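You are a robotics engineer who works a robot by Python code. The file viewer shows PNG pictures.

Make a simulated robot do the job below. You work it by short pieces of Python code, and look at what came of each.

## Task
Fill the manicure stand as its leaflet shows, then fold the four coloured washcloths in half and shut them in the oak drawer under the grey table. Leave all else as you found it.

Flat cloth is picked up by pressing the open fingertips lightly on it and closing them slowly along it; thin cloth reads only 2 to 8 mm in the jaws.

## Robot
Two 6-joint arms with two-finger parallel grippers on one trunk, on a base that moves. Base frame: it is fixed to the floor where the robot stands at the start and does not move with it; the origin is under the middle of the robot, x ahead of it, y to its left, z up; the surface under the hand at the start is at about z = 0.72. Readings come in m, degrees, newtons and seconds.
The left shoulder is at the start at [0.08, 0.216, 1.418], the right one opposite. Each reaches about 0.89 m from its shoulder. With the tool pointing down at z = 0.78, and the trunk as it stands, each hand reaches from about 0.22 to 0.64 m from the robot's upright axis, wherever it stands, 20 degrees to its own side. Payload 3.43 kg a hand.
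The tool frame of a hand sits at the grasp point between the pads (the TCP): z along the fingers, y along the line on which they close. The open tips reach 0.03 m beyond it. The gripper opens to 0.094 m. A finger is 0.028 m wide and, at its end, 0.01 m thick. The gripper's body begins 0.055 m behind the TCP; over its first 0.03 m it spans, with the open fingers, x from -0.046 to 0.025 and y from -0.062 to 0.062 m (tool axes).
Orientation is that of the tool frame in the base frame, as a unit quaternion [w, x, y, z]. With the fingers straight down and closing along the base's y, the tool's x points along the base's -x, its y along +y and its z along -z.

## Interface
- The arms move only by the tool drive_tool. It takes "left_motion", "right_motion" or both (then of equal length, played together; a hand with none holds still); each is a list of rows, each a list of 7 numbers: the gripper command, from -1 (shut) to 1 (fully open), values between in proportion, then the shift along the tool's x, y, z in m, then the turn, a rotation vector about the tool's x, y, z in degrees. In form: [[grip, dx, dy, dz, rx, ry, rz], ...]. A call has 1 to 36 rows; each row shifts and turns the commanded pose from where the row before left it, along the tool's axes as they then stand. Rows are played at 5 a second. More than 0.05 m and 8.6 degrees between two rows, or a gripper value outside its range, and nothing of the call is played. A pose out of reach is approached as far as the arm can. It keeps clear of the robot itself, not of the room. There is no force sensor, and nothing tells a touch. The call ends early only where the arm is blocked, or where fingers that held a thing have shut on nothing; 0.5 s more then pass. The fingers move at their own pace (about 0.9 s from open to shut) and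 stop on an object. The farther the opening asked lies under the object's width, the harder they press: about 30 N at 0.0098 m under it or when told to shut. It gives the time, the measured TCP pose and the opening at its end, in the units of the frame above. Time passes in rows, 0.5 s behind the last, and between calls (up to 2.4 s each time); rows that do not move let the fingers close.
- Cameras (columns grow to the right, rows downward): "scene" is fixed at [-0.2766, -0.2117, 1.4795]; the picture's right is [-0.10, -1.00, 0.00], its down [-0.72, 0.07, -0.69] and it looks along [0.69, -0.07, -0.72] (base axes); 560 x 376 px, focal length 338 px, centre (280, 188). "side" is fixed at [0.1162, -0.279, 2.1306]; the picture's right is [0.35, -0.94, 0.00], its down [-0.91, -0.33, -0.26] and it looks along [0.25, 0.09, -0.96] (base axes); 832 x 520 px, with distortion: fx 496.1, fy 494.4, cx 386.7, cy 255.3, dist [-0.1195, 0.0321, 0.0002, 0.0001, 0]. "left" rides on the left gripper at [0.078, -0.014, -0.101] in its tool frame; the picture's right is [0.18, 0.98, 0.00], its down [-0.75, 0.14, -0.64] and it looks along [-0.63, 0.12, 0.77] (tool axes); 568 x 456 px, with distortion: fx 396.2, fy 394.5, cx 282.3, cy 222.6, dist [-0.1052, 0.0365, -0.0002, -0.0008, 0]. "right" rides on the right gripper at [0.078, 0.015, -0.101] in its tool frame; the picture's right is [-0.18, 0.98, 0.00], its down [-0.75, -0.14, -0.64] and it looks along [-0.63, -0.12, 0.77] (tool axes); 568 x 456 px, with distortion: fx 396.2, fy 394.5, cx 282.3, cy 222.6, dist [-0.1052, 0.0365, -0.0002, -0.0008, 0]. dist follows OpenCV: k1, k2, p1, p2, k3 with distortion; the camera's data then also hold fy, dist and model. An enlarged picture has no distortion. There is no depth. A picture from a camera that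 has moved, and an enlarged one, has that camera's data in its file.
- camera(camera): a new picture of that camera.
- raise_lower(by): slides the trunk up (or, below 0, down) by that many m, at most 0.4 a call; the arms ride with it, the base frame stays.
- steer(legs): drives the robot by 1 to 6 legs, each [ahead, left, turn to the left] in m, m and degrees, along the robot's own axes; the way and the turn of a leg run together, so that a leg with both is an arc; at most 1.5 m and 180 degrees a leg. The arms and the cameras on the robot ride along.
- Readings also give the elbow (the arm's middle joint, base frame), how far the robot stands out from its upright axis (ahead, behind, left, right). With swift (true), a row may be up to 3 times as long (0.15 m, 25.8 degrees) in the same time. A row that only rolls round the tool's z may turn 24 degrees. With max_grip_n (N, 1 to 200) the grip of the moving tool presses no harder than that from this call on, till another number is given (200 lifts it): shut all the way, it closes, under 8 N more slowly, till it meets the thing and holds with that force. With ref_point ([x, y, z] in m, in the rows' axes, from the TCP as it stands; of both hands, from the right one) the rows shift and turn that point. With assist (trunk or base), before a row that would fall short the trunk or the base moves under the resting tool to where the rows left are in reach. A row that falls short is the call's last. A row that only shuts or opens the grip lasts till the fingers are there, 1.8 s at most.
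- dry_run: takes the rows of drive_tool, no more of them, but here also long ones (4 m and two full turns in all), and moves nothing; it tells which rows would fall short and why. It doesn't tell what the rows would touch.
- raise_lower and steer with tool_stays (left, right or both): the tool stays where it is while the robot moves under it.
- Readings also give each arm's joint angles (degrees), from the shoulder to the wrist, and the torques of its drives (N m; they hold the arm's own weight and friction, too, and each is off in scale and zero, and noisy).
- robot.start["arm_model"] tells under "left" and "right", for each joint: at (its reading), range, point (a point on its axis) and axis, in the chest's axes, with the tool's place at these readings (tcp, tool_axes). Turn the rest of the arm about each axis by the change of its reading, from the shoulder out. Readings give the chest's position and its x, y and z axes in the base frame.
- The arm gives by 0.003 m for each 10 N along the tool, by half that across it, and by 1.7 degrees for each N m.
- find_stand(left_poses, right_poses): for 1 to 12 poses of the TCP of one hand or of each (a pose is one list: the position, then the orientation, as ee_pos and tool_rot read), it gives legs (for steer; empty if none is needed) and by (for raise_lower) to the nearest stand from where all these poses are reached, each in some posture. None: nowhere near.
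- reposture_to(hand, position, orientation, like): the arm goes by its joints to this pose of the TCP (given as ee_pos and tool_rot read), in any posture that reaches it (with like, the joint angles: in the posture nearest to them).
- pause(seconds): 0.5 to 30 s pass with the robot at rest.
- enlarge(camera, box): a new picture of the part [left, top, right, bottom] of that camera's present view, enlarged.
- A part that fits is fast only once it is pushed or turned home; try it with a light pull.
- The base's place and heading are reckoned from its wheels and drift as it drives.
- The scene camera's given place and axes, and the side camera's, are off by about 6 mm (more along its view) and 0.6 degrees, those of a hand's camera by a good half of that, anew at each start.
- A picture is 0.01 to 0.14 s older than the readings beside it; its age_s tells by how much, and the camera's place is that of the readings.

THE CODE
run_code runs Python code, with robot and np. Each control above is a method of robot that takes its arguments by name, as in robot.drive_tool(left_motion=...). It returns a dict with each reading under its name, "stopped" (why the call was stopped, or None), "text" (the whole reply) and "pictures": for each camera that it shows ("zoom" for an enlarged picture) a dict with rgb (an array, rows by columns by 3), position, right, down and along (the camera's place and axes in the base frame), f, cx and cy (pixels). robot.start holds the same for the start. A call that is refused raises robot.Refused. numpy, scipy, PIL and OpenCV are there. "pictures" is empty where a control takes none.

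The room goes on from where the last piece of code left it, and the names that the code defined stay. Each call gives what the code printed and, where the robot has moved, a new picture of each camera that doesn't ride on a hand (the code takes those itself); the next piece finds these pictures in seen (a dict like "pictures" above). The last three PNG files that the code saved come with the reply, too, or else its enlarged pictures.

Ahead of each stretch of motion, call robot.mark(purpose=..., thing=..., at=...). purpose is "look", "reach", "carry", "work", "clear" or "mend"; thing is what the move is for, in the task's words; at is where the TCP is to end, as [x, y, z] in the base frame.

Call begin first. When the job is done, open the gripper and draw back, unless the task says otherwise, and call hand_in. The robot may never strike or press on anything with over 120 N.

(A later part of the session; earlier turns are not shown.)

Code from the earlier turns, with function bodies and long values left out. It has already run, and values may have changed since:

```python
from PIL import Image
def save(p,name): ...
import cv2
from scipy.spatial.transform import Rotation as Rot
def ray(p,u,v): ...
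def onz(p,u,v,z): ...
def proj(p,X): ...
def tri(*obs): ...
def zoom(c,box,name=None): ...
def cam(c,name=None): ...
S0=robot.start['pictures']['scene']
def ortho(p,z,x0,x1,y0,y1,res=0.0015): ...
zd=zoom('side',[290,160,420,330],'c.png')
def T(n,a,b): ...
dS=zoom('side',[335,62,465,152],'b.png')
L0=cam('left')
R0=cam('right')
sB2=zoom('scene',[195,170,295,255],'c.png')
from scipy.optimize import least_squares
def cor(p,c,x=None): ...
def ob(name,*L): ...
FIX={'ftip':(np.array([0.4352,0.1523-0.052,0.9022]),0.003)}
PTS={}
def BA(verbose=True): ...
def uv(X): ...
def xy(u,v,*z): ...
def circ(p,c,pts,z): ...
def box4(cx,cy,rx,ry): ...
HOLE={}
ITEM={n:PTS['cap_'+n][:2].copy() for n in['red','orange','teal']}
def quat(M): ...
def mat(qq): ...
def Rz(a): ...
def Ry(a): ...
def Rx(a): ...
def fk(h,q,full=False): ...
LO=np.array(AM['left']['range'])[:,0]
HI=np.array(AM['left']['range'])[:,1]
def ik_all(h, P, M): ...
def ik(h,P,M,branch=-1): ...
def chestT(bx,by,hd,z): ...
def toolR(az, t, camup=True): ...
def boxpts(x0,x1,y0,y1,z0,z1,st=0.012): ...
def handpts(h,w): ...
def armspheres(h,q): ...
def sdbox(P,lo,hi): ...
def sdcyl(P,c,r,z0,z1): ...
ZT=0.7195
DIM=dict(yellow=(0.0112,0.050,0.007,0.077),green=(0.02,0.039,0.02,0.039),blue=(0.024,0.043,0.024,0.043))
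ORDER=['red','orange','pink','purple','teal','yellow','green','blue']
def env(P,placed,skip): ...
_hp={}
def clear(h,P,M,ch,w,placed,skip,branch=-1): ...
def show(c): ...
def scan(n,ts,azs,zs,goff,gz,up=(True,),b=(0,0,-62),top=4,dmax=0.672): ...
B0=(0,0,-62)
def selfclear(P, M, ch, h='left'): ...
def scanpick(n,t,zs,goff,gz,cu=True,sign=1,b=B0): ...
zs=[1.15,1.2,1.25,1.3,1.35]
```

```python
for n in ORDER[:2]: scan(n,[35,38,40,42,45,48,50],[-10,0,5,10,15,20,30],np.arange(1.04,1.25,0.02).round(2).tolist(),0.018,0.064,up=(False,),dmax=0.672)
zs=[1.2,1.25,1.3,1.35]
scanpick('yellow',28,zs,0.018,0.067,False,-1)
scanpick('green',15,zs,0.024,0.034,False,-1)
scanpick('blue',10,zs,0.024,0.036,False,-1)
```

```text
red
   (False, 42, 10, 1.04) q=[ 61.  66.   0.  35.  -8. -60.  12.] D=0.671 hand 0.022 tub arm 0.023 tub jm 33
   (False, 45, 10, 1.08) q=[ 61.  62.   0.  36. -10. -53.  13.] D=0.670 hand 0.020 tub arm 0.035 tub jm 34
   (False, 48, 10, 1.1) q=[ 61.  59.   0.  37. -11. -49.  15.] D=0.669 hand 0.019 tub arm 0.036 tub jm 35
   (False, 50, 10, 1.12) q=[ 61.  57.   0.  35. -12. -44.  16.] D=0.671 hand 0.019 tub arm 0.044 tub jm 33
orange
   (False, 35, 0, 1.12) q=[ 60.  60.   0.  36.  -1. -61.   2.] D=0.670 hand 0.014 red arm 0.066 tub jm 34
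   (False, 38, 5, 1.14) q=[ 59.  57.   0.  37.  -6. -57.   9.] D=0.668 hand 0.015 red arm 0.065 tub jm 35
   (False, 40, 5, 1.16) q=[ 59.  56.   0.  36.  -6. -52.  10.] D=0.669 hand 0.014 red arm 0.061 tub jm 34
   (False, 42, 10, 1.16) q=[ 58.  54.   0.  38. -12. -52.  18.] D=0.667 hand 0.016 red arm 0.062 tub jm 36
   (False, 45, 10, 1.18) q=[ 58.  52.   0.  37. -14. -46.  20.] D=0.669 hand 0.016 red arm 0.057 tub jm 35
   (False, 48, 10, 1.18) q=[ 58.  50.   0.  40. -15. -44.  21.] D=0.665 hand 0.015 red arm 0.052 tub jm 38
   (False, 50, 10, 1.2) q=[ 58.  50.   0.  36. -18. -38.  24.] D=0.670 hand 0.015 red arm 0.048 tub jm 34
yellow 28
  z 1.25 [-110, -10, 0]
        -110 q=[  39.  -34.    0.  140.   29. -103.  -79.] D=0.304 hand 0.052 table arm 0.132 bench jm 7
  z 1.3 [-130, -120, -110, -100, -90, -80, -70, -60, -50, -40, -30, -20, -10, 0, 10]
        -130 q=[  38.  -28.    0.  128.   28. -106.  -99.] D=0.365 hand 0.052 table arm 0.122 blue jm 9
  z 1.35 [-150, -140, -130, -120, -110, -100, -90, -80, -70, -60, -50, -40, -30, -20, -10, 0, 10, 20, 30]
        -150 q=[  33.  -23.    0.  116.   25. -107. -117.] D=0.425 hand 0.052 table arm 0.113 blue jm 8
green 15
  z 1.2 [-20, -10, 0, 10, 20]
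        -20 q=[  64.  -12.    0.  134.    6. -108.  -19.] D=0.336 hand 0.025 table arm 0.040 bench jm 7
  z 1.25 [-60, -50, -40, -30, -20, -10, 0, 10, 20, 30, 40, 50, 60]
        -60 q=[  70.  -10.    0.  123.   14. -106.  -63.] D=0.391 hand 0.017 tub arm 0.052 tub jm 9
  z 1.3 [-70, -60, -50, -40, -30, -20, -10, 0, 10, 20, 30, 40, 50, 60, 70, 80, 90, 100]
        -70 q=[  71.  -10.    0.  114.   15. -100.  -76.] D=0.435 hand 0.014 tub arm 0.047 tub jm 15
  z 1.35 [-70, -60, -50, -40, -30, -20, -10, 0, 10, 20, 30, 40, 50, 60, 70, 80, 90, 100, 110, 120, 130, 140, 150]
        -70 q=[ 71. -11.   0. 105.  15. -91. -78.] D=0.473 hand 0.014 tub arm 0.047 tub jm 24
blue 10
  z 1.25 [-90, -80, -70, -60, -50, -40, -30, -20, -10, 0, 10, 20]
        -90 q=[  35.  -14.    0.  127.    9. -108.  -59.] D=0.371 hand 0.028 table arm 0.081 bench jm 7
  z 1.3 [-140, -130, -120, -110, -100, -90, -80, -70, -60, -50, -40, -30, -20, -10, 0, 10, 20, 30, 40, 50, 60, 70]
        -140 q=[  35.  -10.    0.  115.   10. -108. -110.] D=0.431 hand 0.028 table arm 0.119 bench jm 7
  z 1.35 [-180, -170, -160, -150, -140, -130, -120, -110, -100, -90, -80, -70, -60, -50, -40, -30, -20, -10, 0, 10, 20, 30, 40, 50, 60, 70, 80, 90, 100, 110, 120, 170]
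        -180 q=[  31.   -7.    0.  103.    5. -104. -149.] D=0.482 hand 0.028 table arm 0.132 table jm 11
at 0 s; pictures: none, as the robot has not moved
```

```python
fz=zoom('left',[40,80,280,300],'a.png');fz2=zoom('left',[370,130,568,330],'b.png')
for u,v in [(0,110),(60,205),(110,285),(152,320)]:
    o,dd=ray(cor(S0,'scene'),u,v);n=np.array([-dd[1],dd[0]])/np.hypot(*dd[:2]);print('col tangent',np.degrees(np.arctan2(dd[1],dd[0])),(np.zeros(2)-o[:2])@n, 'z at closest',o[2]+dd[2]/np.hypot(*dd[:2])*0.33)
```

```text
col tangent 37.986281233140694 0.001419408832475036 z at closest 1.3195823816660297
col tangent 38.76381283136917 -0.003291462869333494 z at closest 1.2031121346446927
col tangent 39.9850846612846 -0.01068929001929953 z at closest 1.0345180810245207
col tangent 36.53879725348755 0.010187996433735533 z at closest 0.8775421097812581
at 0 s; pictures: a.png, b.png
```

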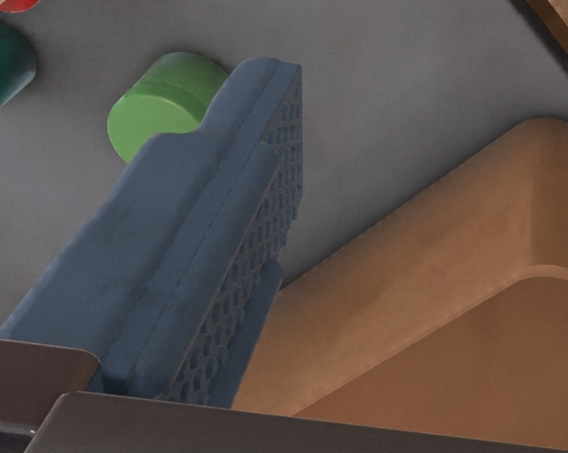

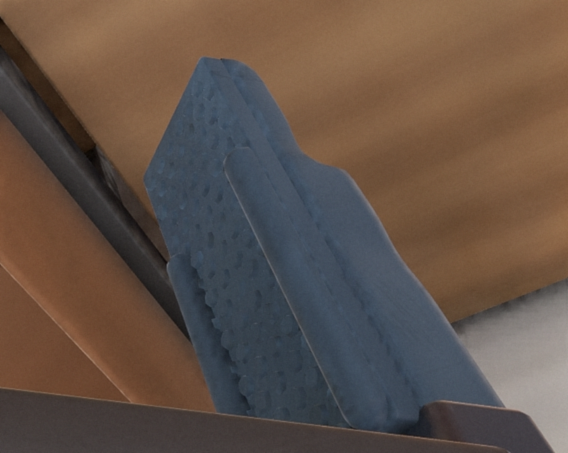

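```python
ST=dict(robot.start)
def upd(r):
    for k,v in r.items():
        if k not in('pictures','text'): ST[k]=v
    return r
def pose(h): return np.array(ST[h+'_ee_pos'],float),mat(ST[h+'_tool_rot'])
def chest(): return np.array(ST['chest position'],float),np.array(ST['chest axes'],float).T
P,M=pose('left')
for p,y,L in [(fz,-0.047,[(301,65),(302,197),(277,152),(282,265)]),(fz2,0.047,[(203,58),(145,180),(225,160),(168,265)])]:
    for u,v in L:
        o,dd=ray(cor(p,'left'),u,v);o=M.T@(o-P);dd=M.T@dd;print(o+dd*(y-o[1])/dd[1])
from scipy.spatial.transform import Slerp
from scipy.interpolate import PchipInterpolator
def gcmd(w): return float(np.clip(2*w/0.094-1,-1,1))
def dense(P0,M0,g0,wps,blend=0.02):
    Ps=[P0]+[np.asarray(w[0],float) for w in wps];Ms=[M0]+[w[1] for w in wps];gs=[g0]+[w[2] for w in wps]
    pp=[];qq=[];gg=[]
    for i in range(len(wps)):
        rv=Rot.from_matrix(Ms[i].T@Ms[i+1]).as_rotvec()
        n=max(2,int(max(np.linalg.norm(Ps[i+1]-Ps[i]),np.linalg.norm(rv)*0.33,abs(gs[i+1]-gs[i])*0.02)/0.001))
        s_=np.arange(n)/n
        pp.append(Ps[i]+s_[:,None]*(Ps[i+1]-Ps[i]));gg.append(gs[i]+s_*(gs[i+1]-gs[i]))
        qq.append((Rot.from_matrix(Ms[i])*Rot.from_rotvec(s_[:,None]*rv)).as_quat())
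    pp=np.vstack(pp+[Ps[-1]]);qq=np.vstack(qq+[Rot.from_matrix(Ms[-1]).as_quat()]);gg=np.r_[np.concatenate(gg),gs[-1]]
    for i in range(1,len(qq)):
        if qq[i]@qq[i-1]<0: qq[i]=-qq[i]
    k=min(int(blend/0.001),len(pp)-1)
    if k>0 and len(wps)>1:
        def sm(A):
            E=np.vstack([2*A[0]-A[k:0:-1],A,2*A[-1]-A[-2:-k-2:-1]]);c=np.cumsum(np.vstack([np.zeros((1,A.shape[1])),E]),0)
            return (c[2*k+1:]-c[:-2*k-1])/(2*k+1)
        pp=sm(pp);qq=sm(qq)
    return pp,qq/np.linalg.norm(qq,axis=1)[:,None],gg
def prof(L,step,a_in=0.012,a_out=0.008,n=None):
    def mk(n):
        i=np.arange(n)+0.5;return np.minimum(np.minimum(a_in*(i+0.3),a_out*(n-i+0.1)),step)
    if n is None:
        n=1
        while mk(n).sum()<L: n+=1
    v=mk(n);return np.cumsum(v)/v.sum()
GC={'left':1.0,'right':1.0}
def plan(h,wps,step=0.04,blend=0.02,n=None,start=None,a_out=0.008):
    P0,M0=start if start else pose(h)
    pp,qq,gg=dense(P0,M0,GC[h],wps,blend)
    s_=prof((len(pp)-1)*0.001,step,n=n,a_out=a_out)*(len(pp)-1)
    rows=[];poses=[];Pp,Mp=P0,M0;ix=np.arange(len(pp))
    for x in s_:
        P=np.array([np.interp(x,ix,pp[:,j]) for j in range(3)]);M=Rot.from_quat([np.interp(x,ix,qq[:,j]) for j in range(4)]).as_matrix()
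        rows.append([float(np.clip(np.interp(x,ix,gg),-1,1)),*map(float,Mp.T@(P-Pp)),*map(float,Rot.from_matrix(Mp.T@M).as_rotvec(degrees=True))]);poses.append((P,M,rows[-1][0]));Pp,Mp=P,M
    return rows,poses
def plan2(wl,wr,step=0.04,blend=0.02,a_out=0.008):
    n=max(len(plan('left',wl,step,blend,a_out=a_out)[0]),len(plan('right',wr,step,blend,a_out=a_out)[0]))
    return plan('left',wl,step,blend,n,a_out=a_out),plan('right',wr,step,blend,n,a_out=a_out)
PLACED=[]
def check(h,poses,skip=None,ch=None,held=None,verbose=False):
    ch=ch or chest();w=dict(hand=(9,),arm=(9,),jm=(999,),held=(9,));Dm=0
    for i,(P,M,g) in enumerate(poses):
        c=clear(h,P,M,ch,round(max((g+1)*0.047,0.016)/0.004)*0.004,PLACED,skip)
        if c is None: print('row',i,'unreachable');return
        if verbose: print(i,P,show(c))
        Dm=max(Dm,c['D'])
        if c['hand']<w['hand'][0]: w['hand']=(round(c['hand'],3),c['kh'],i)
        if c['arm']<w['arm'][0]: w['arm']=(round(c['arm'],3),c['ka'],i)
        if c['jm']<w['jm'][0]: w['jm']=(round(c['jm']),i)
        if held is not None:
            Bt=P+M@held;E=env(Bt+np.array([[0,0,0]]+[[DIM[skip][0]*np.cos(a),DIM[skip][0]*np.sin(a),0] for a in np.arange(0,6.28,0.5)]),PLACED,skip)
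            E={k:v.min() for k,v in E.items() if k not in('table','stand')};k=min(E,key=E.get)
            if E[k]<w['held'][0]: w['held']=(round(E[k],3),k,i)
    print(h,len(poses),'rows',{k:tuple(float(x) if isinstance(x,np.floating) else x for x in v) for k,v in w.items()},'Dmax %.3f'%Dm,'end q',c['q'].round(0))
def go(left=None,right=None,**kw):
    a={}
    if left is not None: a['left_motion']=left
    if right is not None: a['right_motion']=right
    r=upd(robot.drive_tool(**a,**kw))
    if left is not None: GC['left']=left[-1][0]
    if right is not None: GC['right']=right[-1][0]
    if r['stopped']: print('STOPPED',r['stopped'])
    return r
def stat(h='left'):
    P,M=pose(h);z=M[:,2]
    print(h,'P',P,'uv',uv(P),'tilt %.2f az %.2f ylevel %.2f'%(np.degrees(np.arccos(-z[2])),np.degrees(np.arctan2(M[1,1],M[0,1]))-90,np.degrees(np.arcsin(M[2,1]))),'w',ST[h+'_grip_width'],'q',ST[h+'_joint angles'],'chest',ST['chest position'],'base',ST['robot x, y, heading'],'t',ST['t'])
M=toolR(-30,48,False);G=np.r_[ITEM['red'],ZT+0.064];Pg=G-0.016*M[:,2]
Ppre=Pg-0.05*M[:,2]
MR=toolR(20,30,False);PR=np.array([0.655,-0.02,1.24])
(rl,pl),(rr,pr)=plan2([(Ppre+[-0.01,0.03,0.06],toolR(-25,40,False),gcmd(0.05)),(Ppre,M,gcmd(0.044))],[(np.array([0.585,-0.23,1.06]),toolR(5,5,False),1),(PR,MR,1)])
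check('left',pl,'red');check('right',pr)
print(robot.dry_run(left_motion=rl,right_motion=rr)['text'])
```

```text
[ 0.0057 -0.047   0.0432]
[-0.0255 -0.047   0.0433]
[-0.0027 -0.047   0.0239]
[-0.0305 -0.047   0.0251]
[0.0197 0.047  0.0147]
[-0.0049  0.047   0.0144]
[ 0.0141  0.047  -0.0048]
[-0.0069  0.047  -0.005 ]
left 15 rows {'hand': (0.062, 'green', 14), 'arm': (0.117, 'shelf', 0), 'jm': (5, 0), 'held': (9,)} Dmax 0.527 end q [-33. -12.   0.  92.  -4. -32.   5.]
right 15 rows {'hand': (0.044, 'leaflet', 0), 'arm': (0.116, 'leaflet', 0), 'jm': (-5, 5), 'held': (9,)} Dmax 0.583 end q [ -19.   45.    0.   98.    1. -113.   -1.]
right hand would fall short: row 5 (row 5: joint 5 at its end (1 is at the shoulder); short by 0.034 m and 2.0 degrees; another posture of the arm reaches the last pose; with assist the robot looks for a place from which the rows are in reach)
at 0 s; pictures: scene, side
```

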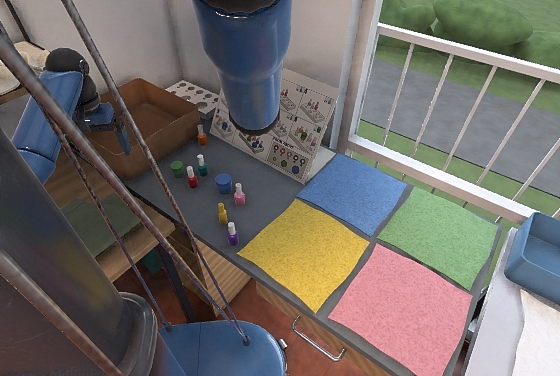

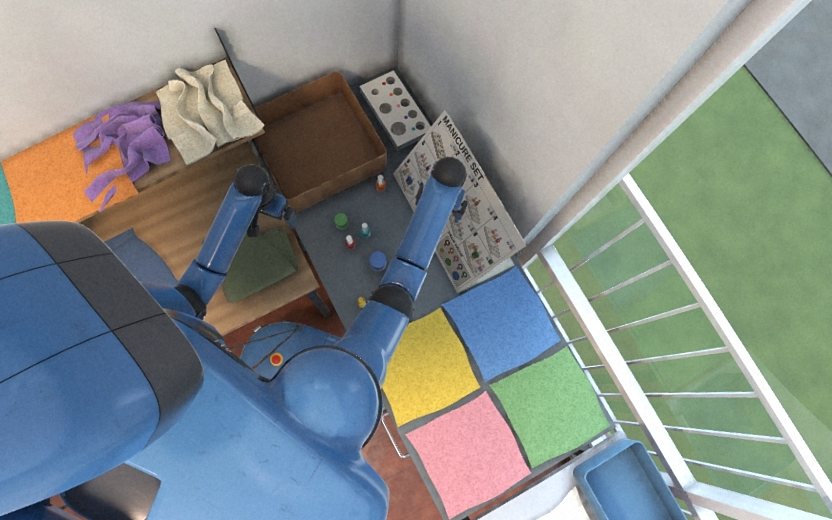

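```python
gz1=zoom('right',[40,110,240,300],'a.png');gz2=zoom('right',[370,70,568,270],'b.png')
```

```text
at 0 s; pictures: a.png, b.png
```

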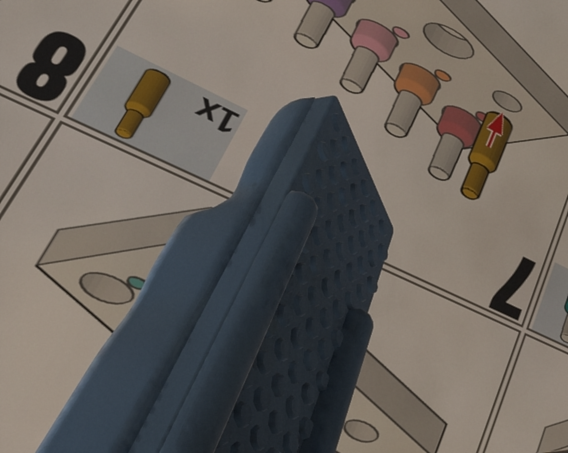

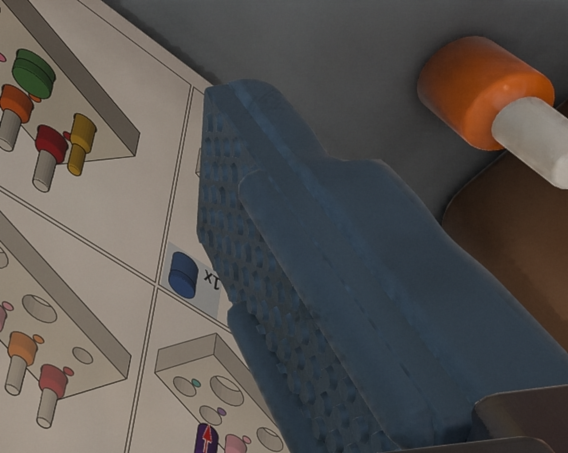

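```python
def toolpt(p,c,u,v,axis,val,PM):
    P,M=PM;o,dd=ray(p if c is None else cor(p,c),u,v);o=M.T@(o-P);dd=M.T@dd;return o+dd*(val-o[axis])/dd[axis]
TIPS={'left':[(fz,301,65,1,-1),(fz,302,197,-1,-1),(fz2,203,58,1,1),(fz2,145,180,-1,1)],'right':[(gz1,335,96,1,-1),(gz1,393,231,-1,-1),(gz2,205,88,1,1),(gz2,198,238,-1,1)]}
for h in TIPS:
    for p,u,v,a,b in TIPS[h]: print(h,toolpt(p,None,u,v,2,0.03,pose(h)))
for h in TIPS:
    P,M=pose(h)
    for k,(p,u,v,a,b) in enumerate(TIPS[h]):
        n='tip_%s%d'%(h,k);ob(n,(h,p,u,v));FIX[n]=(P+M@np.array([a*0.0138,b*0.0485,0.03]),0.0008)
BA()
for h in TIPS:
    for p,u,v,a,b in TIPS[h]: print(h,toolpt(p,h,u,v,2,0.03,pose(h)))
for n in ['cap_red','cap_teal','cap_orange','top_green','dot_red','c_yel_FL','ftip']: print(n,PTS[n])
```

```text
left [ 0.0138 -0.0443  0.03  ]
left [-0.0142 -0.0442  0.03  ]
left [0.0139 0.0538 0.03  ]
left [-0.0138  0.054   0.03  ]
right [ 0.0139 -0.0442  0.03  ]
right [-0.0142 -0.0444  0.03  ]
right [0.0133 0.0538 0.03  ]
right [-0.0156  0.054   0.03  ]
scene [ 4.6049 -2.5578  1.6692] [-0.1148  0.7565 -0.1533]
side [-0.7474 -2.4096  1.3427] [0.1831 0.0847 0.0251]
left [-4.3053 -1.2217  1.0616] [-0.1501 -0.0658 -0.0102]
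right [-4.297  -0.1117  1.9756] [ 0.0238 -0.0915 -0.0744]
rms 0.4907839791530026 worst [('c_blue_NR', 'scene', array([-1.7,  1.4])), ('c_blue_NR', 'side', array([ 1.7, -0.1])), ('st_NR', 'scene', array([-0.6, -1.7])), ('c_green_FR', 'scene', array([0.1, 1.3])), ('c_green_FL', 'scene', array([ 1.3, -0.5]))]
left [ 0.0136 -0.0483  0.03  ]
left [-0.0142 -0.0483  0.03  ]
left [0.0137 0.0487 0.03  ]
left [-0.0138  0.0488  0.03  ]
right [ 0.0143 -0.0482  0.03  ]
right [-0.0134 -0.0484  0.03  ]
right [0.0139 0.0486 0.03  ]
right [-0.0146  0.0488  0.03  ]
cap_red [ 0.4788 -0.034   0.7937]
cap_teal [ 0.5282 -0.062   0.7936]
cap_orange [ 0.6844 -0.0527  0.7936]
top_green [0.531  0.0149 0.7589]
dot_red [1.02   0.0608 0.7493]
c_yel_FL [ 0.3898 -0.3427  0.7221]
ftip [0.4274 0.099  0.9001]
at 0 s; pictures: none, as the robot has not moved
```

```python
for h,p,L in [('left',L0,[(76,317),(194,332),(456,357),(546,364)]),('right',R0,[(50,360),(147,354),(428,325),(548,309)])]:
    for u,v in L: print(h,toolpt(p,None,u,v,0,0.025,pose(h)))
    P,M=pose(h);print(M.T@(p['position']-P),M.T@p['right'],M.T@p['along'])
print(robot.start['text'])
```

```text
left [ 0.025  -0.0355 -0.0665]
left [ 0.025  -0.0178 -0.0666]
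left [ 0.025   0.0257 -0.0664]
left [ 0.025   0.0438 -0.0664]
[ 0.0776 -0.014  -0.1015] [0.1847 0.9828 0.0008] [-0.6307  0.1179  0.7671]
right [ 0.025  -0.0357 -0.0656]
right [ 0.025  -0.0174 -0.066 ]
right [ 0.025   0.027  -0.0662]
right [ 0.025   0.0447 -0.0662]
[ 0.0768  0.0147 -0.1004] [-0.1845  0.9829 -0.0004] [-0.6315 -0.1183  0.7662]
t: 0.0
left_ee_pos: [0.4352, 0.1523, 0.9322]
left_tool_rot: [0.001, 0.0, 1.0, 0.0]
left_grip_width: 0.0938
left_joint angles: [-10.1, 2.2, 0.0, 109.1, 0.0, -111.1, 10.2]
left_joint torques: [-0.1, 8.62, 0.04, 6.58, 0.0, -0.01, 0.03]
left_elbow: [0.13, 0.207, 1.057]
right_ee_pos: [0.5981, -0.2486, 0.9346]
right_tool_rot: [0.0, 0.0, 1.0, -0.001]
right_grip_width: 0.0938
right_joint angles: [3.6, 27.5, 0.0, 74.0, -0.1, -101.4, -3.6]
right_joint torques: [0.39, 15.9, 0.03, 8.25, 0.03, 0.03, 0.06]
right_elbow: [0.28, -0.228, 1.113]
trunk travel left (down, up): [-0.749, 0.091]
robot x, y, heading: [0.004, -0.0008, 0.1]
stands out: [0.64, 0.4, 0.36, 0.36]
chest position: [0.0003, 0.0, 1.4175]
chest axes: [[1.0, 0.0, -0.0002], [0.0, 1.0, 0.0], [0.0002, 0.0, 1.0]]
at 0 s; pictures: none, as the robot has not moved
```

```python
def handpts(h,w):
    sy=-1 if h=='left' else 1
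    L=[]
    for s_ in(1,-1):
        a,b=sorted([s_*w/2,s_*(w/2+0.012)]);L.append(boxpts(-.014,.014,a,b,0.010,0.03,0.007))
        a,b=sorted([s_*w/2,s_*(w/2+0.017)]);L.append(boxpts(-.014,.014,a,b,-0.04,0.010,0.008))
        a,b=sorted([s_*w/2,s_*(w/2+0.016)]);L.append(boxpts(-.018,.018,a,b,-0.07,-0.04))
    L.append(boxpts(-.046,.025,-.053,.053,-.115,-.055))
    L.append(boxpts(.06,.105,sy*.014-.004-.02,sy*.014-.004+.02,-.135,-.09))
    return np.vstack(L)
_hp.clear()
HB=dict(red=(361.5,111,26.5,23),orange=(402,174,26.5,23),pink=(443,238,26.5,23.5),purple=(484.5,302.5,27,24),teal=(526,368.5,26,24),yellow=(275,177,21,18.5),green=(334.5,270,34.5,30.5),blue=(406.5,385,43.5,38.5))
for n,b in HB.items(): HOLE[n]=circ(dS,'side',box4(*b),0.7493)[0]
for n in['red','orange','teal']: ITEM[n]=PTS['cap_'+n][:2].copy()
ITEM['green']=PTS['top_green'][:2].copy();ITEM['blue']=PTS['top_blue'][:2].copy()
q=cor(sB2,'scene');ITEM['pink']=onz(q,250.5,67,0.7937)[:2];ITEM['purple']=onz(q,218,241,0.7937)[:2]
ITEM['yellow']=tri((q,173.5,152),(cor(zd,'side'),432,423))[0][:2]
M=toolR(-30,48,False);G=np.r_[ITEM['red'],ZT+0.067];Pg=G-0.017*M[:,2]
Ppre=Pg-0.05*M[:,2]
MR=toolR(20,33,False);PR=np.array([0.655,-0.03,1.235])
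(rl,pl),(rr,pr)=plan2([(Ppre+[-0.01,0.03,0.05],toolR(-25,42,False),gcmd(0.05)),(Ppre,M,gcmd(0.044))],[(np.array([0.60,-0.23,1.06]),toolR(3,16,False),1),(PR,MR,1)])
check('left',pl,'red');check('right',pr)
dr=robot.dry_run(left_motion=rl,right_motion=rr);print(dr['text'])
if 'short' not in dr['text'].replace('no row would fall short','').replace('none would fall short',''):
    robot.mark(purpose='reach',thing='red nail polish',at=Ppre.tolist())
    r=go(rl,rr);print(r['text']);stat();stat('right');print(Ppre)
    A1=cam('left','a.png')
```

```text
left 14 rows {'hand': (0.063, 'green', 13), 'arm': (0.118, 'shelf', 0), 'jm': (5, 0), 'held': (9,)} Dmax 0.523 end q [-34. -12.   0.  93.  -5. -33.   6.]
right 14 rows {'hand': (0.039, 'leaflet', 0), 'arm': (0.116, 'leaflet', 0), 'jm': (3, 6), 'held': (9,)} Dmax 0.581 end q [ -17.   43.    0.  101.    1. -110.   -2.]
every row is in reach
t: 3.3
left_ee_pos: [0.4357, -0.0093, 0.8313]
left_tool_rot: [0.391, 0.235, 0.883, -0.105]
left_grip_width: 0.0442
left_joint angles: [-33.7, -11.9, 0.0, 93.0, -5.1, -33.4, 6.9]
left_joint torques: [0.14, 5.68, 0.14, 7.2, -0.03, 0.89, -0.02]
left_elbow: [0.048, 0.237, 1.055]
right_ee_pos: [0.6552, -0.03, 1.2357]
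right_tool_rot: [0.279, -0.164, 0.945, 0.051]
right_grip_width: 0.0938
right_joint angles: [-17.4, 42.6, 0.0, 100.5, 1.6, -110.2, -1.3]
right_joint torques: [0.41, 17.84, -0.02, 6.98, 0.14, 0.76, 0.04]
right_elbow: [0.34, -0.134, 1.176]
left joints allow a turn about the tool's z of: [180.0, -160.0]
right joints allow a turn about the tool's z of: [170.0, -170.0]
trunk travel left (down, up): [-0.749, 0.091]
robot x, y, heading: [0.004, -0.0008, 0.1]
stands out: [0.7, 0.4, 0.36, 0.36]
chest position: [0.0003, 0.0, 1.4175]
chest axes: [[1.0, 0.0, -0.0002], [0.0, 1.0, 0.0], [0.0002, 0.0, 1.0]]
left P [ 0.4357 -0.0093  0.8313] uv [0.33   0.2846 0.8313] tilt 47.79 az -29.85 ylevel -0.10 w 0.0442 q [-33.7, -11.9, 0.0, 93.0, -5.1, -33.4, 6.9] chest [0.0003, 0.0, 1.4175] base [0.004, -0.0008, 0.1] t 3.3
right P [ 0.6552 -0.03    1.2357] uv [0.507  0.4161 1.2357] tilt 32.95 az 19.77 ylevel 0.28 w 0.0938 q [-17.4, 42.6, 0.0, 100.5, 1.6, -110.2, -1.3] chest [0.0003, 0.0, 1.4175] base [0.004, -0.0008, 0.1] t 3.3
[ 0.4357 -0.0091  0.8313]
at 3 s; pictures: scene, side, a.png
```

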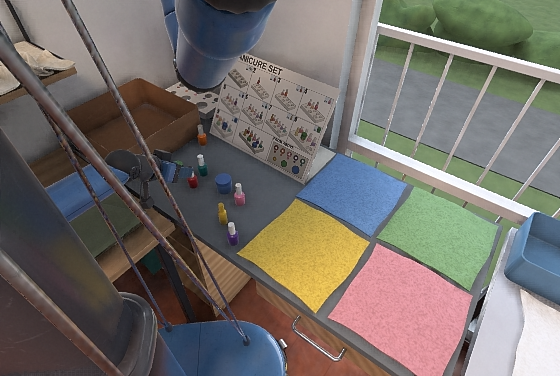

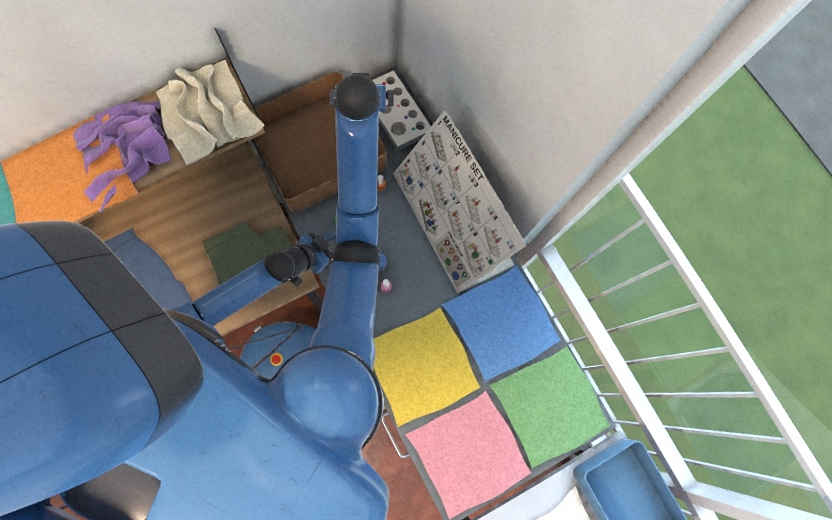

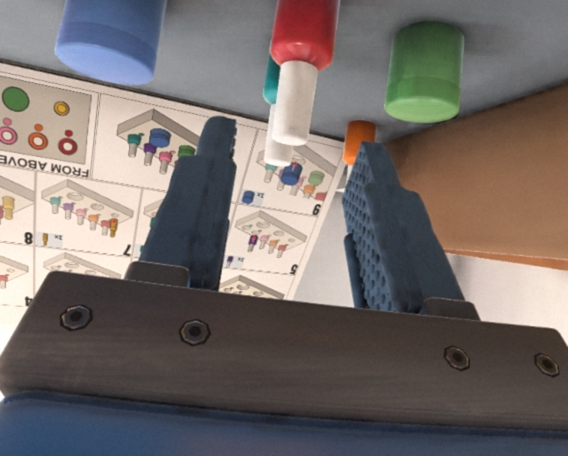

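```python
lf=zoom('scene',[205,50,345,185],'a.png')
A1z=zoom('left',[200,0,410,175],'b.png')
def overlay(p,c,curves,name,scale=1.5,flip=False):
    q=cor(p,c);im=cv2.resize(np.asarray(p['rgb']).astype(np.uint8),None,fx=scale,fy=scale,interpolation=cv2.INTER_CUBIC)
    for C in curves:
        w=proj(q,C).reshape(-1,2);ok=(np.asarray(C).reshape(-1,3)-q['position'])@q['along']>0.01
        for a,k in zip(w,ok):
            if k and np.all(np.abs(a)<5000): cv2.circle(im,(int(round((a[0]+.5)*scale-.5)),int(round((a[1]+.5)*scale-.5))),1,(0,255,255),-1)
    if flip: im=im[::-1,::-1]
    Image.fromarray(np.ascontiguousarray(im)).save(name)
def ring(c,r,z,n=36): a=np.arange(n)*2*np.pi/n;return np.stack([c[0]+r*np.cos(a),c[1]+r*np.sin(a),np.full(n,z)],1)
def itemrings(n,c,z0):
    r,hh,r2,h2=DIM[n];return [ring(c,r,z0),ring(c,r,z0+hh),ring(c,r2,z0+h2)]
overlay(A1,'left',sum([itemrings(n,ITEM[n],ZT) for n in['red','green','blue','orange','teal']],[]),'c.png')
```

```text
at 3 s; pictures: a.png, b.png, c.png
```

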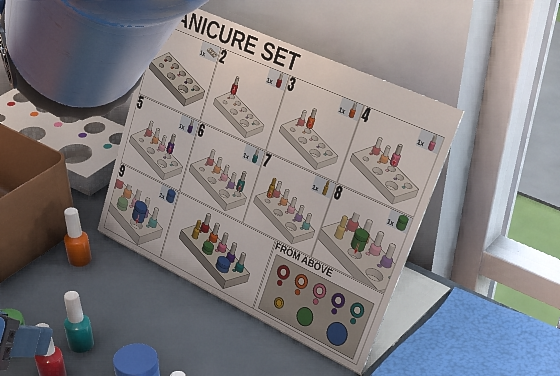

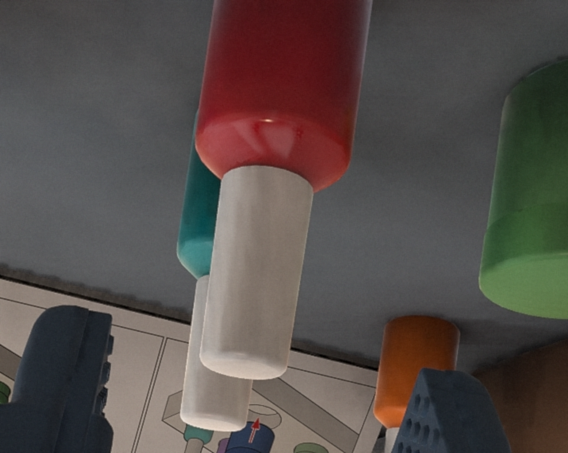

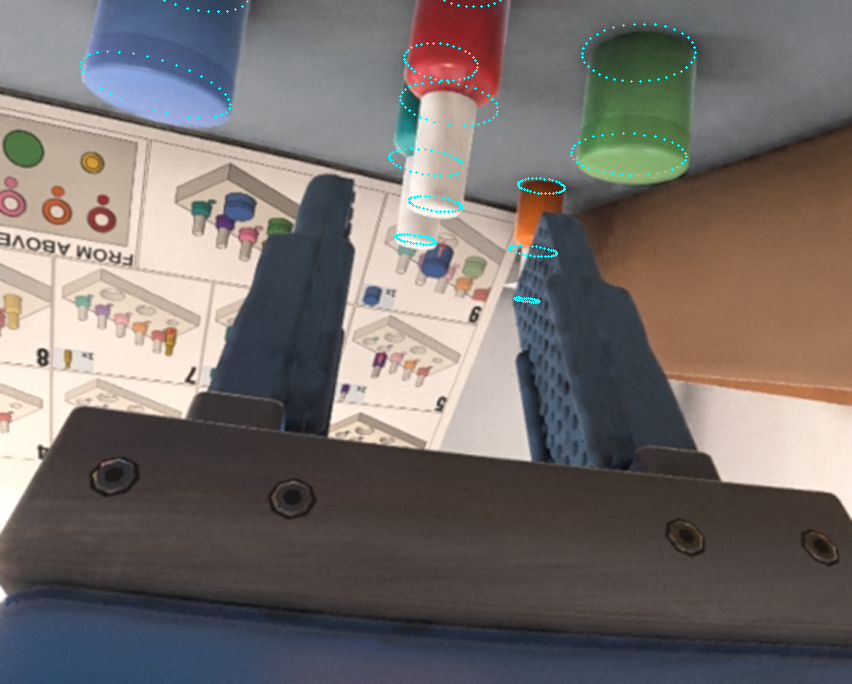

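```python
A1a=zoom('left',[0,0,200,170],'a.png');A1b=zoom('left',[330,0,520,170],'b.png')
sH=zoom('scene',[100,130,220,210],'c.png')
```

```text
at 3 s; pictures: a.png, b.png, c.png
```

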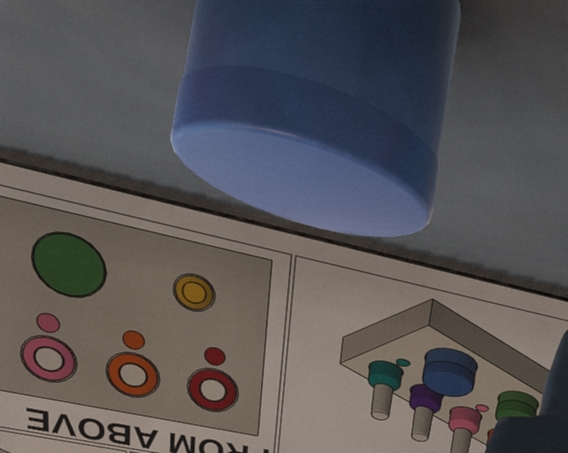

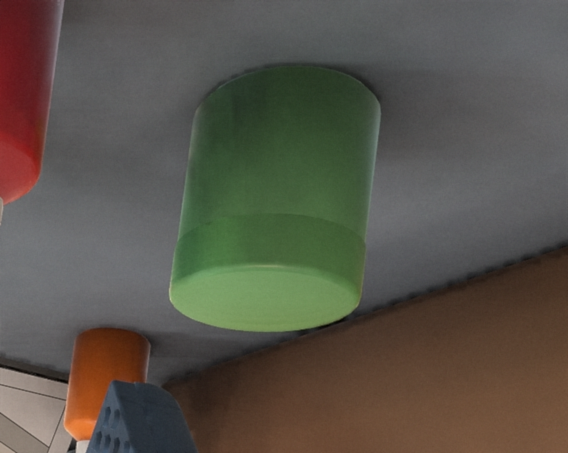

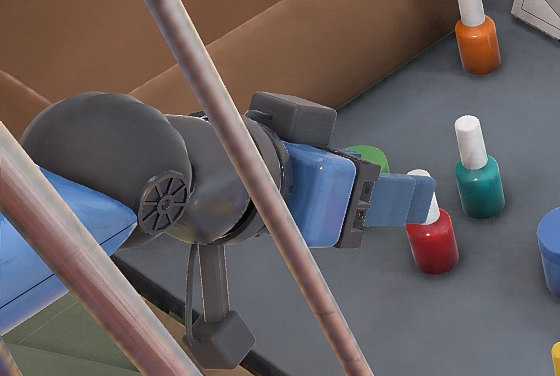

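```python
ob('lf_red',('left',A1a,212.5,389.5));ob('lf_orange',('left',A1a,132.5,374));ob('lf_reddot',('left',A1a,214.5,356));ob('lf_corner',('left',A1a,260,436))
ob('top_blue',('left',A1a,301,184));ob('top_green',('left',A1b,265,298));ob('cap_red',('left',A1z,243.5,366));ob('cap_teal',('left',A1z,215,421))
ob('cap_teal',('scene',sH,466.5,123))
P,M=pose('left')
ob('ft2a',('scene',sH,434,179));FIX['ft2a']=(P+M@np.array([-0.0135,-0.029,0.03]),0.002)
BA()
for n in ['cap_red','cap_teal','cap_orange','top_green','top_blue','dot_red','c_yel_FL','ftip','ft2a']: print(n,PTS[n])
print(FIX['ft2a'])
from scipy.ndimage import map_coordinates,gaussian_filter
def edgesnap(p,q,X,Nw,win):
    # X: model points (n,3), Nw: points slightly outward; returns matched pixels, strength
    im=p.setdefault('_sm',gaussian_filter(np.asarray(p['rgb']).astype(float),(0.8,0.8,0)))
    a=proj(q,X).reshape(-1,2);nr=Nw/np.linalg.norm(Nw,axis=1)[:,None]
    s_=np.arange(-win,win+0.01,0.25);U=a[:,None,:]+s_[None,:,None]*nr[:,None,:];tg=np.stack([-nr[:,1],nr[:,0]],1)
    V=np.mean([np.stack([map_coordinates(im[...,k],[U[...,1]+j*tg[:,1:2],U[...,0]+j*tg[:,0:1]],order=1,mode='nearest') for k in range(3)],-1) for j in(-1.5,0,1.5)],0)
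    g=np.linalg.norm(V[:,6:]-V[:,:-6],axis=2);k=g.argmax(1);H,W=im.shape[:2]
    ok=(k>0)&(k<g.shape[1]-1)&(a[:,0]>3)&(a[:,0]<W-4)&(a[:,1]>3)&(a[:,1]<H-4)
    return a+s_[k+3][:,None]*nr,nr,np.where(ok,g.max(1),0)
def silh(q,B,ax,r,h0,h1,n=12):
    out=[];nn=[]
    for sg in(1,-1):
        dv=q['position']-B;dv=dv-ax*(dv@ax);D=np.linalg.norm(dv);e1=dv/D;e2=np.cross(ax,e1)*sg
        e=e1*r/D+e2*np.sqrt(1-(r/D)**2);X=B+e*r+np.linspace(h0,h1,n)[:,None]*ax
        t=proj(q,X+ax*1e-3)-proj(q,X);out.append(X);nn.append(np.stack([-t[:,1],t[:,0]],1))
    return np.vstack(out),np.vstack(nn)
def arc(q,B,ax,r,h,a0,a1,n=12):
    # angle 0 faces the camera
    dv=q['position']-B;dv=dv-ax*(dv@ax);e1=dv/np.linalg.norm(dv);e2=np.cross(ax,e1)
    f=lambda a:B+ax*h+r*(np.cos(a)[:,None]*e1+np.sin(a)[:,None]*e2)
    a=np.radians(np.linspace(a0,a1,n));X=f(a);t=proj(q,f(a+1e-3))-proj(q,X)
    return X,np.stack([-t[:,1],t[:,0]],1)
def edgefit(views,model,x0,sig,wins=(10,5,3),thr=7,draw=None):
    # views: list of (p,q); model(x,q,i)->list of (X,N)
    x=np.array(x0,float);x0=x.copy();sig=np.array(sig,float)
    for win in wins:
        D=[]
        for i,(p,q) in enumerate(views):
            L=model(x,q,i);X=np.vstack([l[0] for l in L]);N=np.vstack([l[1] for l in L]);m,nr,g=edgesnap(p,q,X,N,win);D.append((m,nr,g>thr))
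        def res(x):
            r=[]
            for i,((p,q),(m,nr,ok)) in enumerate(zip(views,D)):
                X=np.vstack([l[0] for l in model(x,q,i)]);r.append((((proj(q,X)-m)*nr).sum(1))[ok])
            return np.r_[np.concatenate(r),(x-x0)/sig]
        so=least_squares(res,x,x_scale=sig,loss='cauchy',f_scale=max(0.7,win/5));x=so.x
    r=res(x)[:-len(x)];inl=np.abs(r)<1.2
    if draw:
        p,q=views[0];im=cv2.resize(np.asarray(p['rgb']).astype(np.uint8),None,fx=1.5,fy=1.5,interpolation=cv2.INTER_CUBIC)
        for a in proj(q,np.vstack([l[0] for l in model(x,q,0)])):
            if np.all(np.abs(a)<5000): cv2.circle(im,(int(round((a[0]+.5)*1.5-.5)),int(round((a[1]+.5)*1.5-.5))),1,(0,255,255),-1)
        Image.fromarray(im).save(draw)
    return x,(int(inl.sum()),len(r),round(float(r[inl].std()),2))
EZ=np.array([0,0,1.])
def m_pol(x,q,i):
    B=np.r_[PTS['cap_red'][:2]+x[:2],ZT+x[2]]
    return [silh(q,B,EZ,x[3],0.012,0.033),silh(q,B,EZ,x[4],0.046,0.052,4),silh(q,B,EZ,x[5],0.064,0.071,4),arc(q,B,EZ,x[5]-0.0005,x[6],130,230,8)]
x,inf=edgefit([(A1z,cor(A1z,'left'))],m_pol,[0,0,0.002,0.0148,0.008,0.0075,0.0745],[.002,.002,.001,.001,.001,.001,.002],draw='a.png');print(x,inf)
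```

```text
scene [ 5.3775 -3.1076  0.3331] [-0.0168  0.6699 -0.4117]
side [-0.8102 -2.8107 -0.6776] [ 0.1828  0.0399 -0.2101]
left [-3.6622 -1.3062  1.905 ] [-0.1349 -0.3805 -0.0427]
right [-4.2579 -0.1214  2.2187] [ 0.0295 -0.0254 -0.0238]
rms 0.5264511112970236 worst [('st_NR', 'scene', array([-0.7, -1.7])), ('top_green', 'left', array([-1.7, -0. ])), ('c_blue_NR', 'scene', array([-1.7,  1.3])), ('c_blue_NR', 'side', array([ 1.7, -0.1])), ('top_green', 'left', array([1. , 1.5]))]
cap_red [ 0.4776 -0.0331  0.7963]
cap_teal [ 0.5272 -0.0608  0.7961]
cap_orange [ 0.6833 -0.0508  0.7963]
top_green [0.5289 0.016  0.7626]
top_blue [ 0.4522 -0.1293  0.7668]
dot_red [1.0174 0.0637 0.753 ]
c_yel_FL [ 0.3895 -0.3419  0.7265]
ftip [0.426  0.0999 0.9019]
ft2a [ 0.448  -0.0499  0.8208]
(array([ 0.4484, -0.05  ,  0.8212]), 0.002)
[-0.0001 -0.0006  0.0021  0.0141  0.0084  0.0082  0.075 ] (38, 48, 0.46)
at 3 s; pictures: a.png
```

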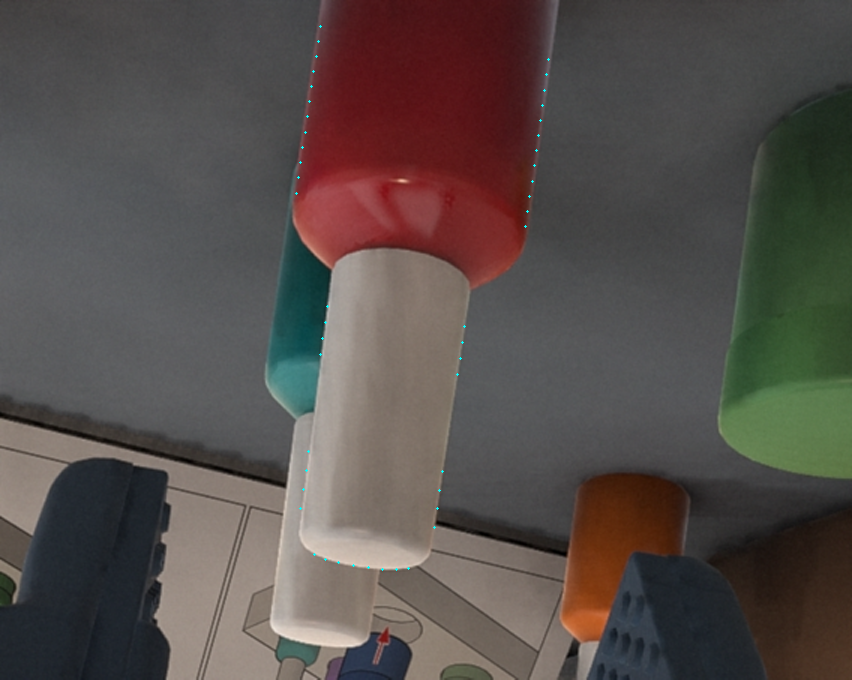

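```python
ZT=0.722
for n in ORDER[:5]: DIM[n]=(0.0143,0.040,0.0083,0.0745)
for n,b in HB.items(): HOLE[n]=circ(dS,'side',box4(*b),0.753)[0]
for n in['red','orange','teal']: ITEM[n]=PTS['cap_'+n][:2].copy()
ITEM['green']=PTS['top_green'][:2].copy();ITEM['blue']=PTS['top_blue'][:2].copy()
q=cor(sB2,'scene');ITEM['pink']=onz(q,250.5,67,0.7962)[:2];ITEM['purple']=onz(q,218,241,0.7962)[:2]
Y=tri((q,173.5,152),(cor(zd,'side'),432,423))[0];ITEM['yellow']=Y[:2];print(Y)
M=toolR(-30,48,False);G=np.array([0.4776,-0.0336,0.7865]);Pg=G-0.017*M[:,2]
rl,pl=plan('left',[(Pg,M,gcmd(0.036))],step=0.02,a_out=0.005);check('left',pl,'red')
robot.mark(purpose='reach',thing='red nail polish',at=Pg.tolist())
go(rl);stat()
A2=cam('left','a.png')
go([[-1,0,0,0,0,0,0]],max_grip_n=15);stat()
A3=cam('left','b.png')
```

```text
[ 0.3232 -0.1273  0.7993]
left 5 rows {'hand': (0.024, 'green', 4), 'arm': (0.097, 'bench', 4), 'jm': (55, 0), 'held': (9,)} Dmax 0.571 end q [-33.  -5.   0.  80.  -5. -27.   7.]
left P [ 0.467  -0.0265  0.7978] uv [0.3648 0.2928 0.7978] tilt 48.06 az -30.33 ylevel 0.06 w 0.035 q [-32.9, -4.7, 0.0, 79.7, -4.3, -26.9, 5.6] chest [0.0003, 0.0001, 1.4175] base [0.004, -0.0008, 0.1] t 4.9
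left P [ 0.4674 -0.027   0.7985] uv [0.3654 0.2927 0.7985] tilt 47.95 az -30.36 ylevel -0.08 w 0.0156 q [-32.9, -4.7, 0.0, 79.7, -4.2, -27.1, 5.6] chest [0.0002, 0.0001, 1.4175] base [0.004, -0.0008, 0.1] t 6.3
at 6 s; pictures: scene, side, a.png, b.png
```

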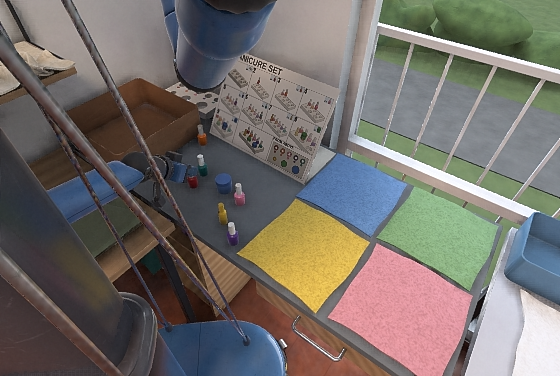

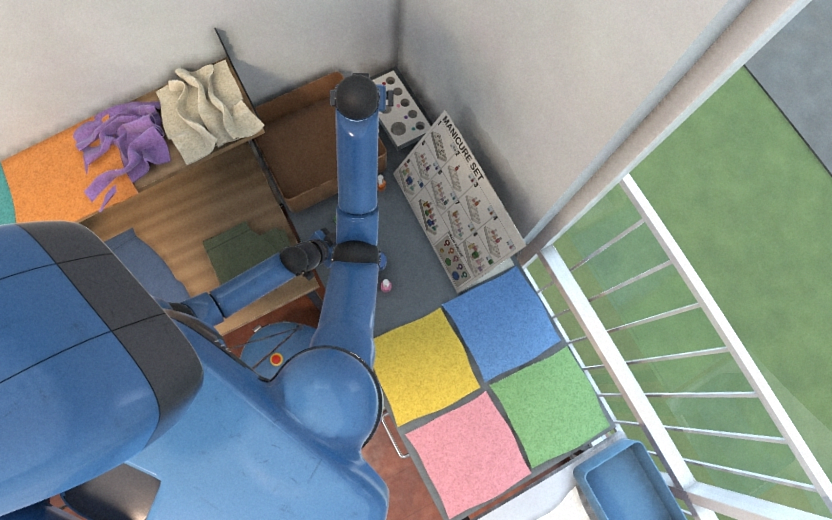

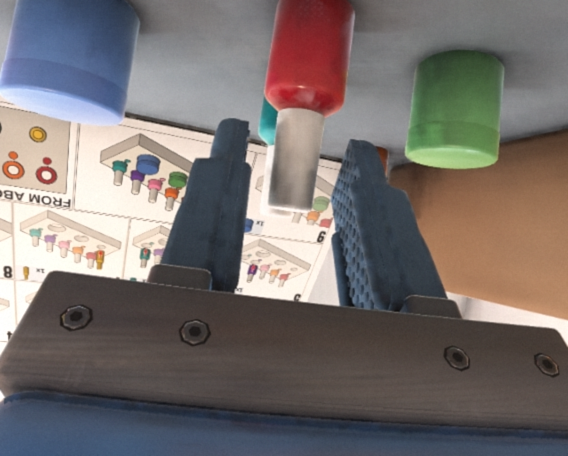

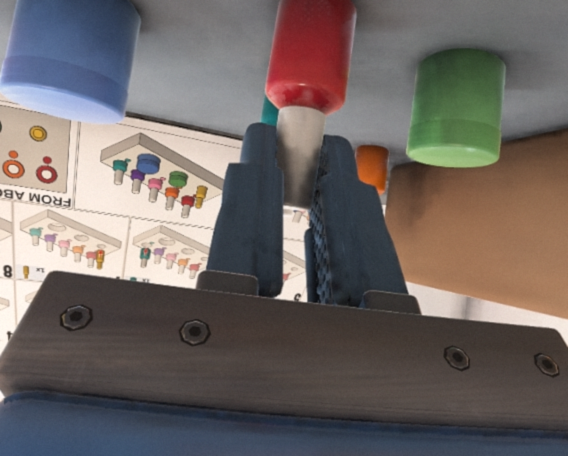

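```python
r=robot.camera(camera='left');print(r.keys());p=r['pictures']['left']
P,M=pose('left');print(M.T@(p['position']-P),M.T@p['right'],M.T@p['down'],M.T@p['along'])
MOUNT={}
def mountof(p,h):
    P,M=pose(h);return M.T@(p['position']-P),M.T@np.stack([p['right'],p['down'],p['along']],1)
MOUNT['left']=mountof(p,'left');MOUNT['right']=mountof(cam('right'),'right');print(MOUNT)
def atpose(p,h,P,M):
    q=dict(p);q['position']=P+M@MOUNT[h][0];q['right'],q['down'],q['along']=(M@MOUNT[h][1]).T;return cor(q,h)
def toolpose_of(p,h):
    C=np.stack([p['right'],p['down'],p['along']],1);M=C@np.linalg.inv(MOUNT[h][1]);U,_,Vt=np.linalg.svd(M);M=U@Vt
    return p['position']-M@MOUNT[h][0],M
HBOX=[215,0,405,150]
A3z=zoom('left',HBOX,'a.png')
def m_pol(x,q,i):
    B=np.array([0.4776,-0.0336,ZT])+x[:3];ax=np.r_[x[3:5],1];ax/=np.linalg.norm(ax)
    return [silh(q,B,ax,x[5],0.008,0.032),silh(q,B,ax,x[6],0.044,0.049,4),arc(q,B,ax,x[6],x[7],-60,60,8)]
x,inf=edgefit([(A3z,cor(A3z,'left'))],m_pol,[0,0,0,0,0,0.0142,0.0083,0.042],[.002,.002,.0003,.005,.005,.001,.001,.002],draw='b.png');print(x,inf)
```

```text
dict_keys(['stopped', 'text', 'taken', 'pictures'])
[ 0.0775 -0.0142 -0.1013] [ 0.1845  0.9828 -0.0001] [-0.7524  0.1412 -0.6433] [-0.6323  0.1187  0.7656]
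{'left': (array([ 0.0775, -0.0142, -0.1013]), array([[ 0.1845, -0.7524, -0.6323],
       [ 0.9828,  0.1412,  0.1187],
       [-0.0001, -0.6433,  0.7656]])), 'right': (array([ 0.0771,  0.0145, -0.0999]), array([[-0.1836, -0.7538, -0.631 ],
       [ 0.983 , -0.14  , -0.1187],
       [ 0.0011, -0.6421,  0.7666]]))}
[-0.0003  0.     -0.     -0.0005 -0.0002  0.0143  0.0083  0.0412] (34, 36, 0.38)
at 6 s; pictures: a.png, b.png
```

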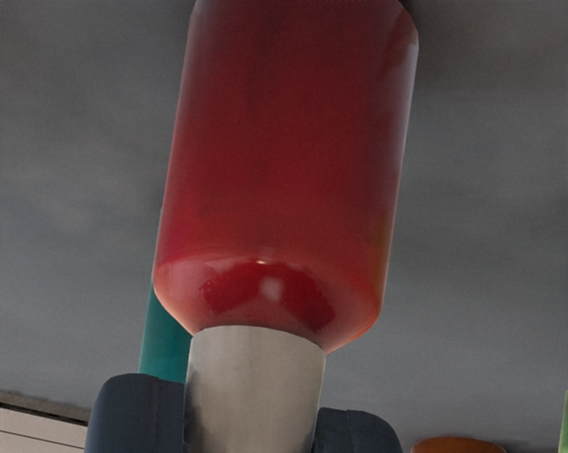

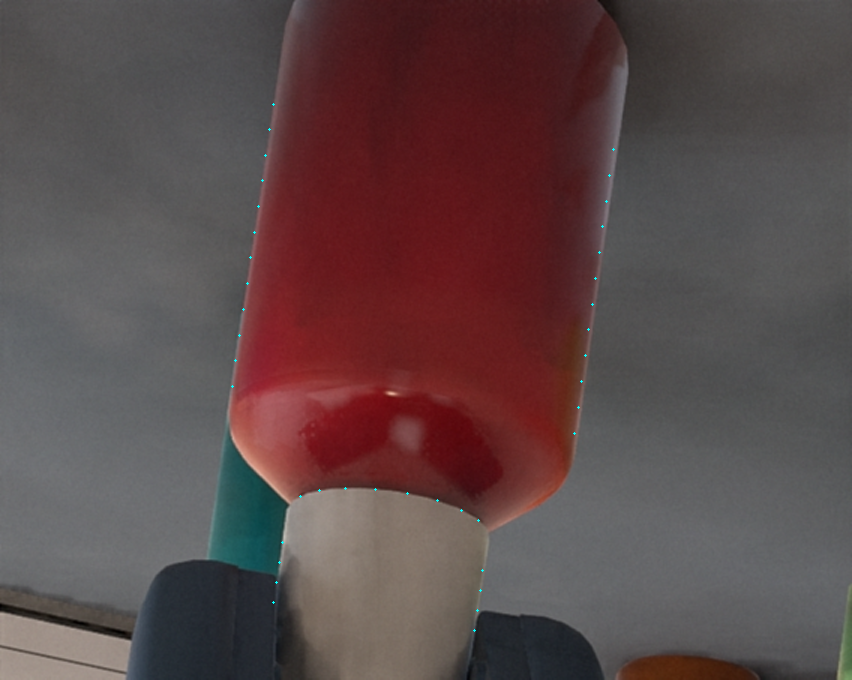

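```python
Pc,Mc=toolpose_of(A3z,'left')
BT=Mc.T@(np.array([0.4776,-0.0336,ZT])+x[:3]-Pc);AXT=Mc.T@EZ;print(BT,AXT)
P,M=pose('left')
M1=toolR(-8,48,False);P1=np.array([0.64,0.03,1.02])
rl,pl=plan('left',[(P+[0,0,0.10],toolR(-30,48,False),-1),(P1,M1,-1)],blend=0.04);check('left',pl,'red',held=BT)
for hd in [0,-20,-40,-62]: print(hd,show(clear('left',P1,M1,chestT(0,0,hd,1.4175),0.016,[],'red')))
robot.mark(purpose='carry',thing='red nail polish',at=P1.tolist())
go(rl);stat()
A4=cam('left','a.png')
```

```text
[ 0.0488 -0.0006  0.0601] [-0.7425 -0.0014 -0.6698]
left 12 rows {'hand': (0.029, 'teal', 0), 'arm': (0.107, 'bench', 0), 'jm': (45, 5), 'held': (0.029, 'teal', 1)} Dmax 0.562 end q [-22.  15.   0.  96. -11. -64.  14.]
0 q=[-22.  15.   0.  96. -11. -64.  14.] D=0.512 hand 0.130 shelf arm 0.144 shelf jm 51
-20 q=[ -0.   3.   0. 111. -10. -68.  12.] D=0.446 hand 0.130 shelf arm 0.144 shelf jm 36
-40 q=[ 28.  -7.   0. 122.  -3. -68.   4.] D=0.394 hand 0.130 shelf arm 0.144 shelf jm 25
-62 q=[ 66. -12.   0. 127.  10. -68. -12.] D=0.370 hand 0.130 shelf arm 0.144 shelf jm 20
left P [0.6379 0.031  1.0203] uv [0.4533 0.4499 1.0203] tilt 48.15 az -7.95 ylevel -0.09 w 0.0156 q [-21.9, 14.8, 0.0, 96.4, -11.3, -64.3, 14.3] chest [0.0004, 0.0, 1.4175] base [0.004, -0.0008, 0.1] t 9.1
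at 9 s; pictures: scene, side, a.png
```

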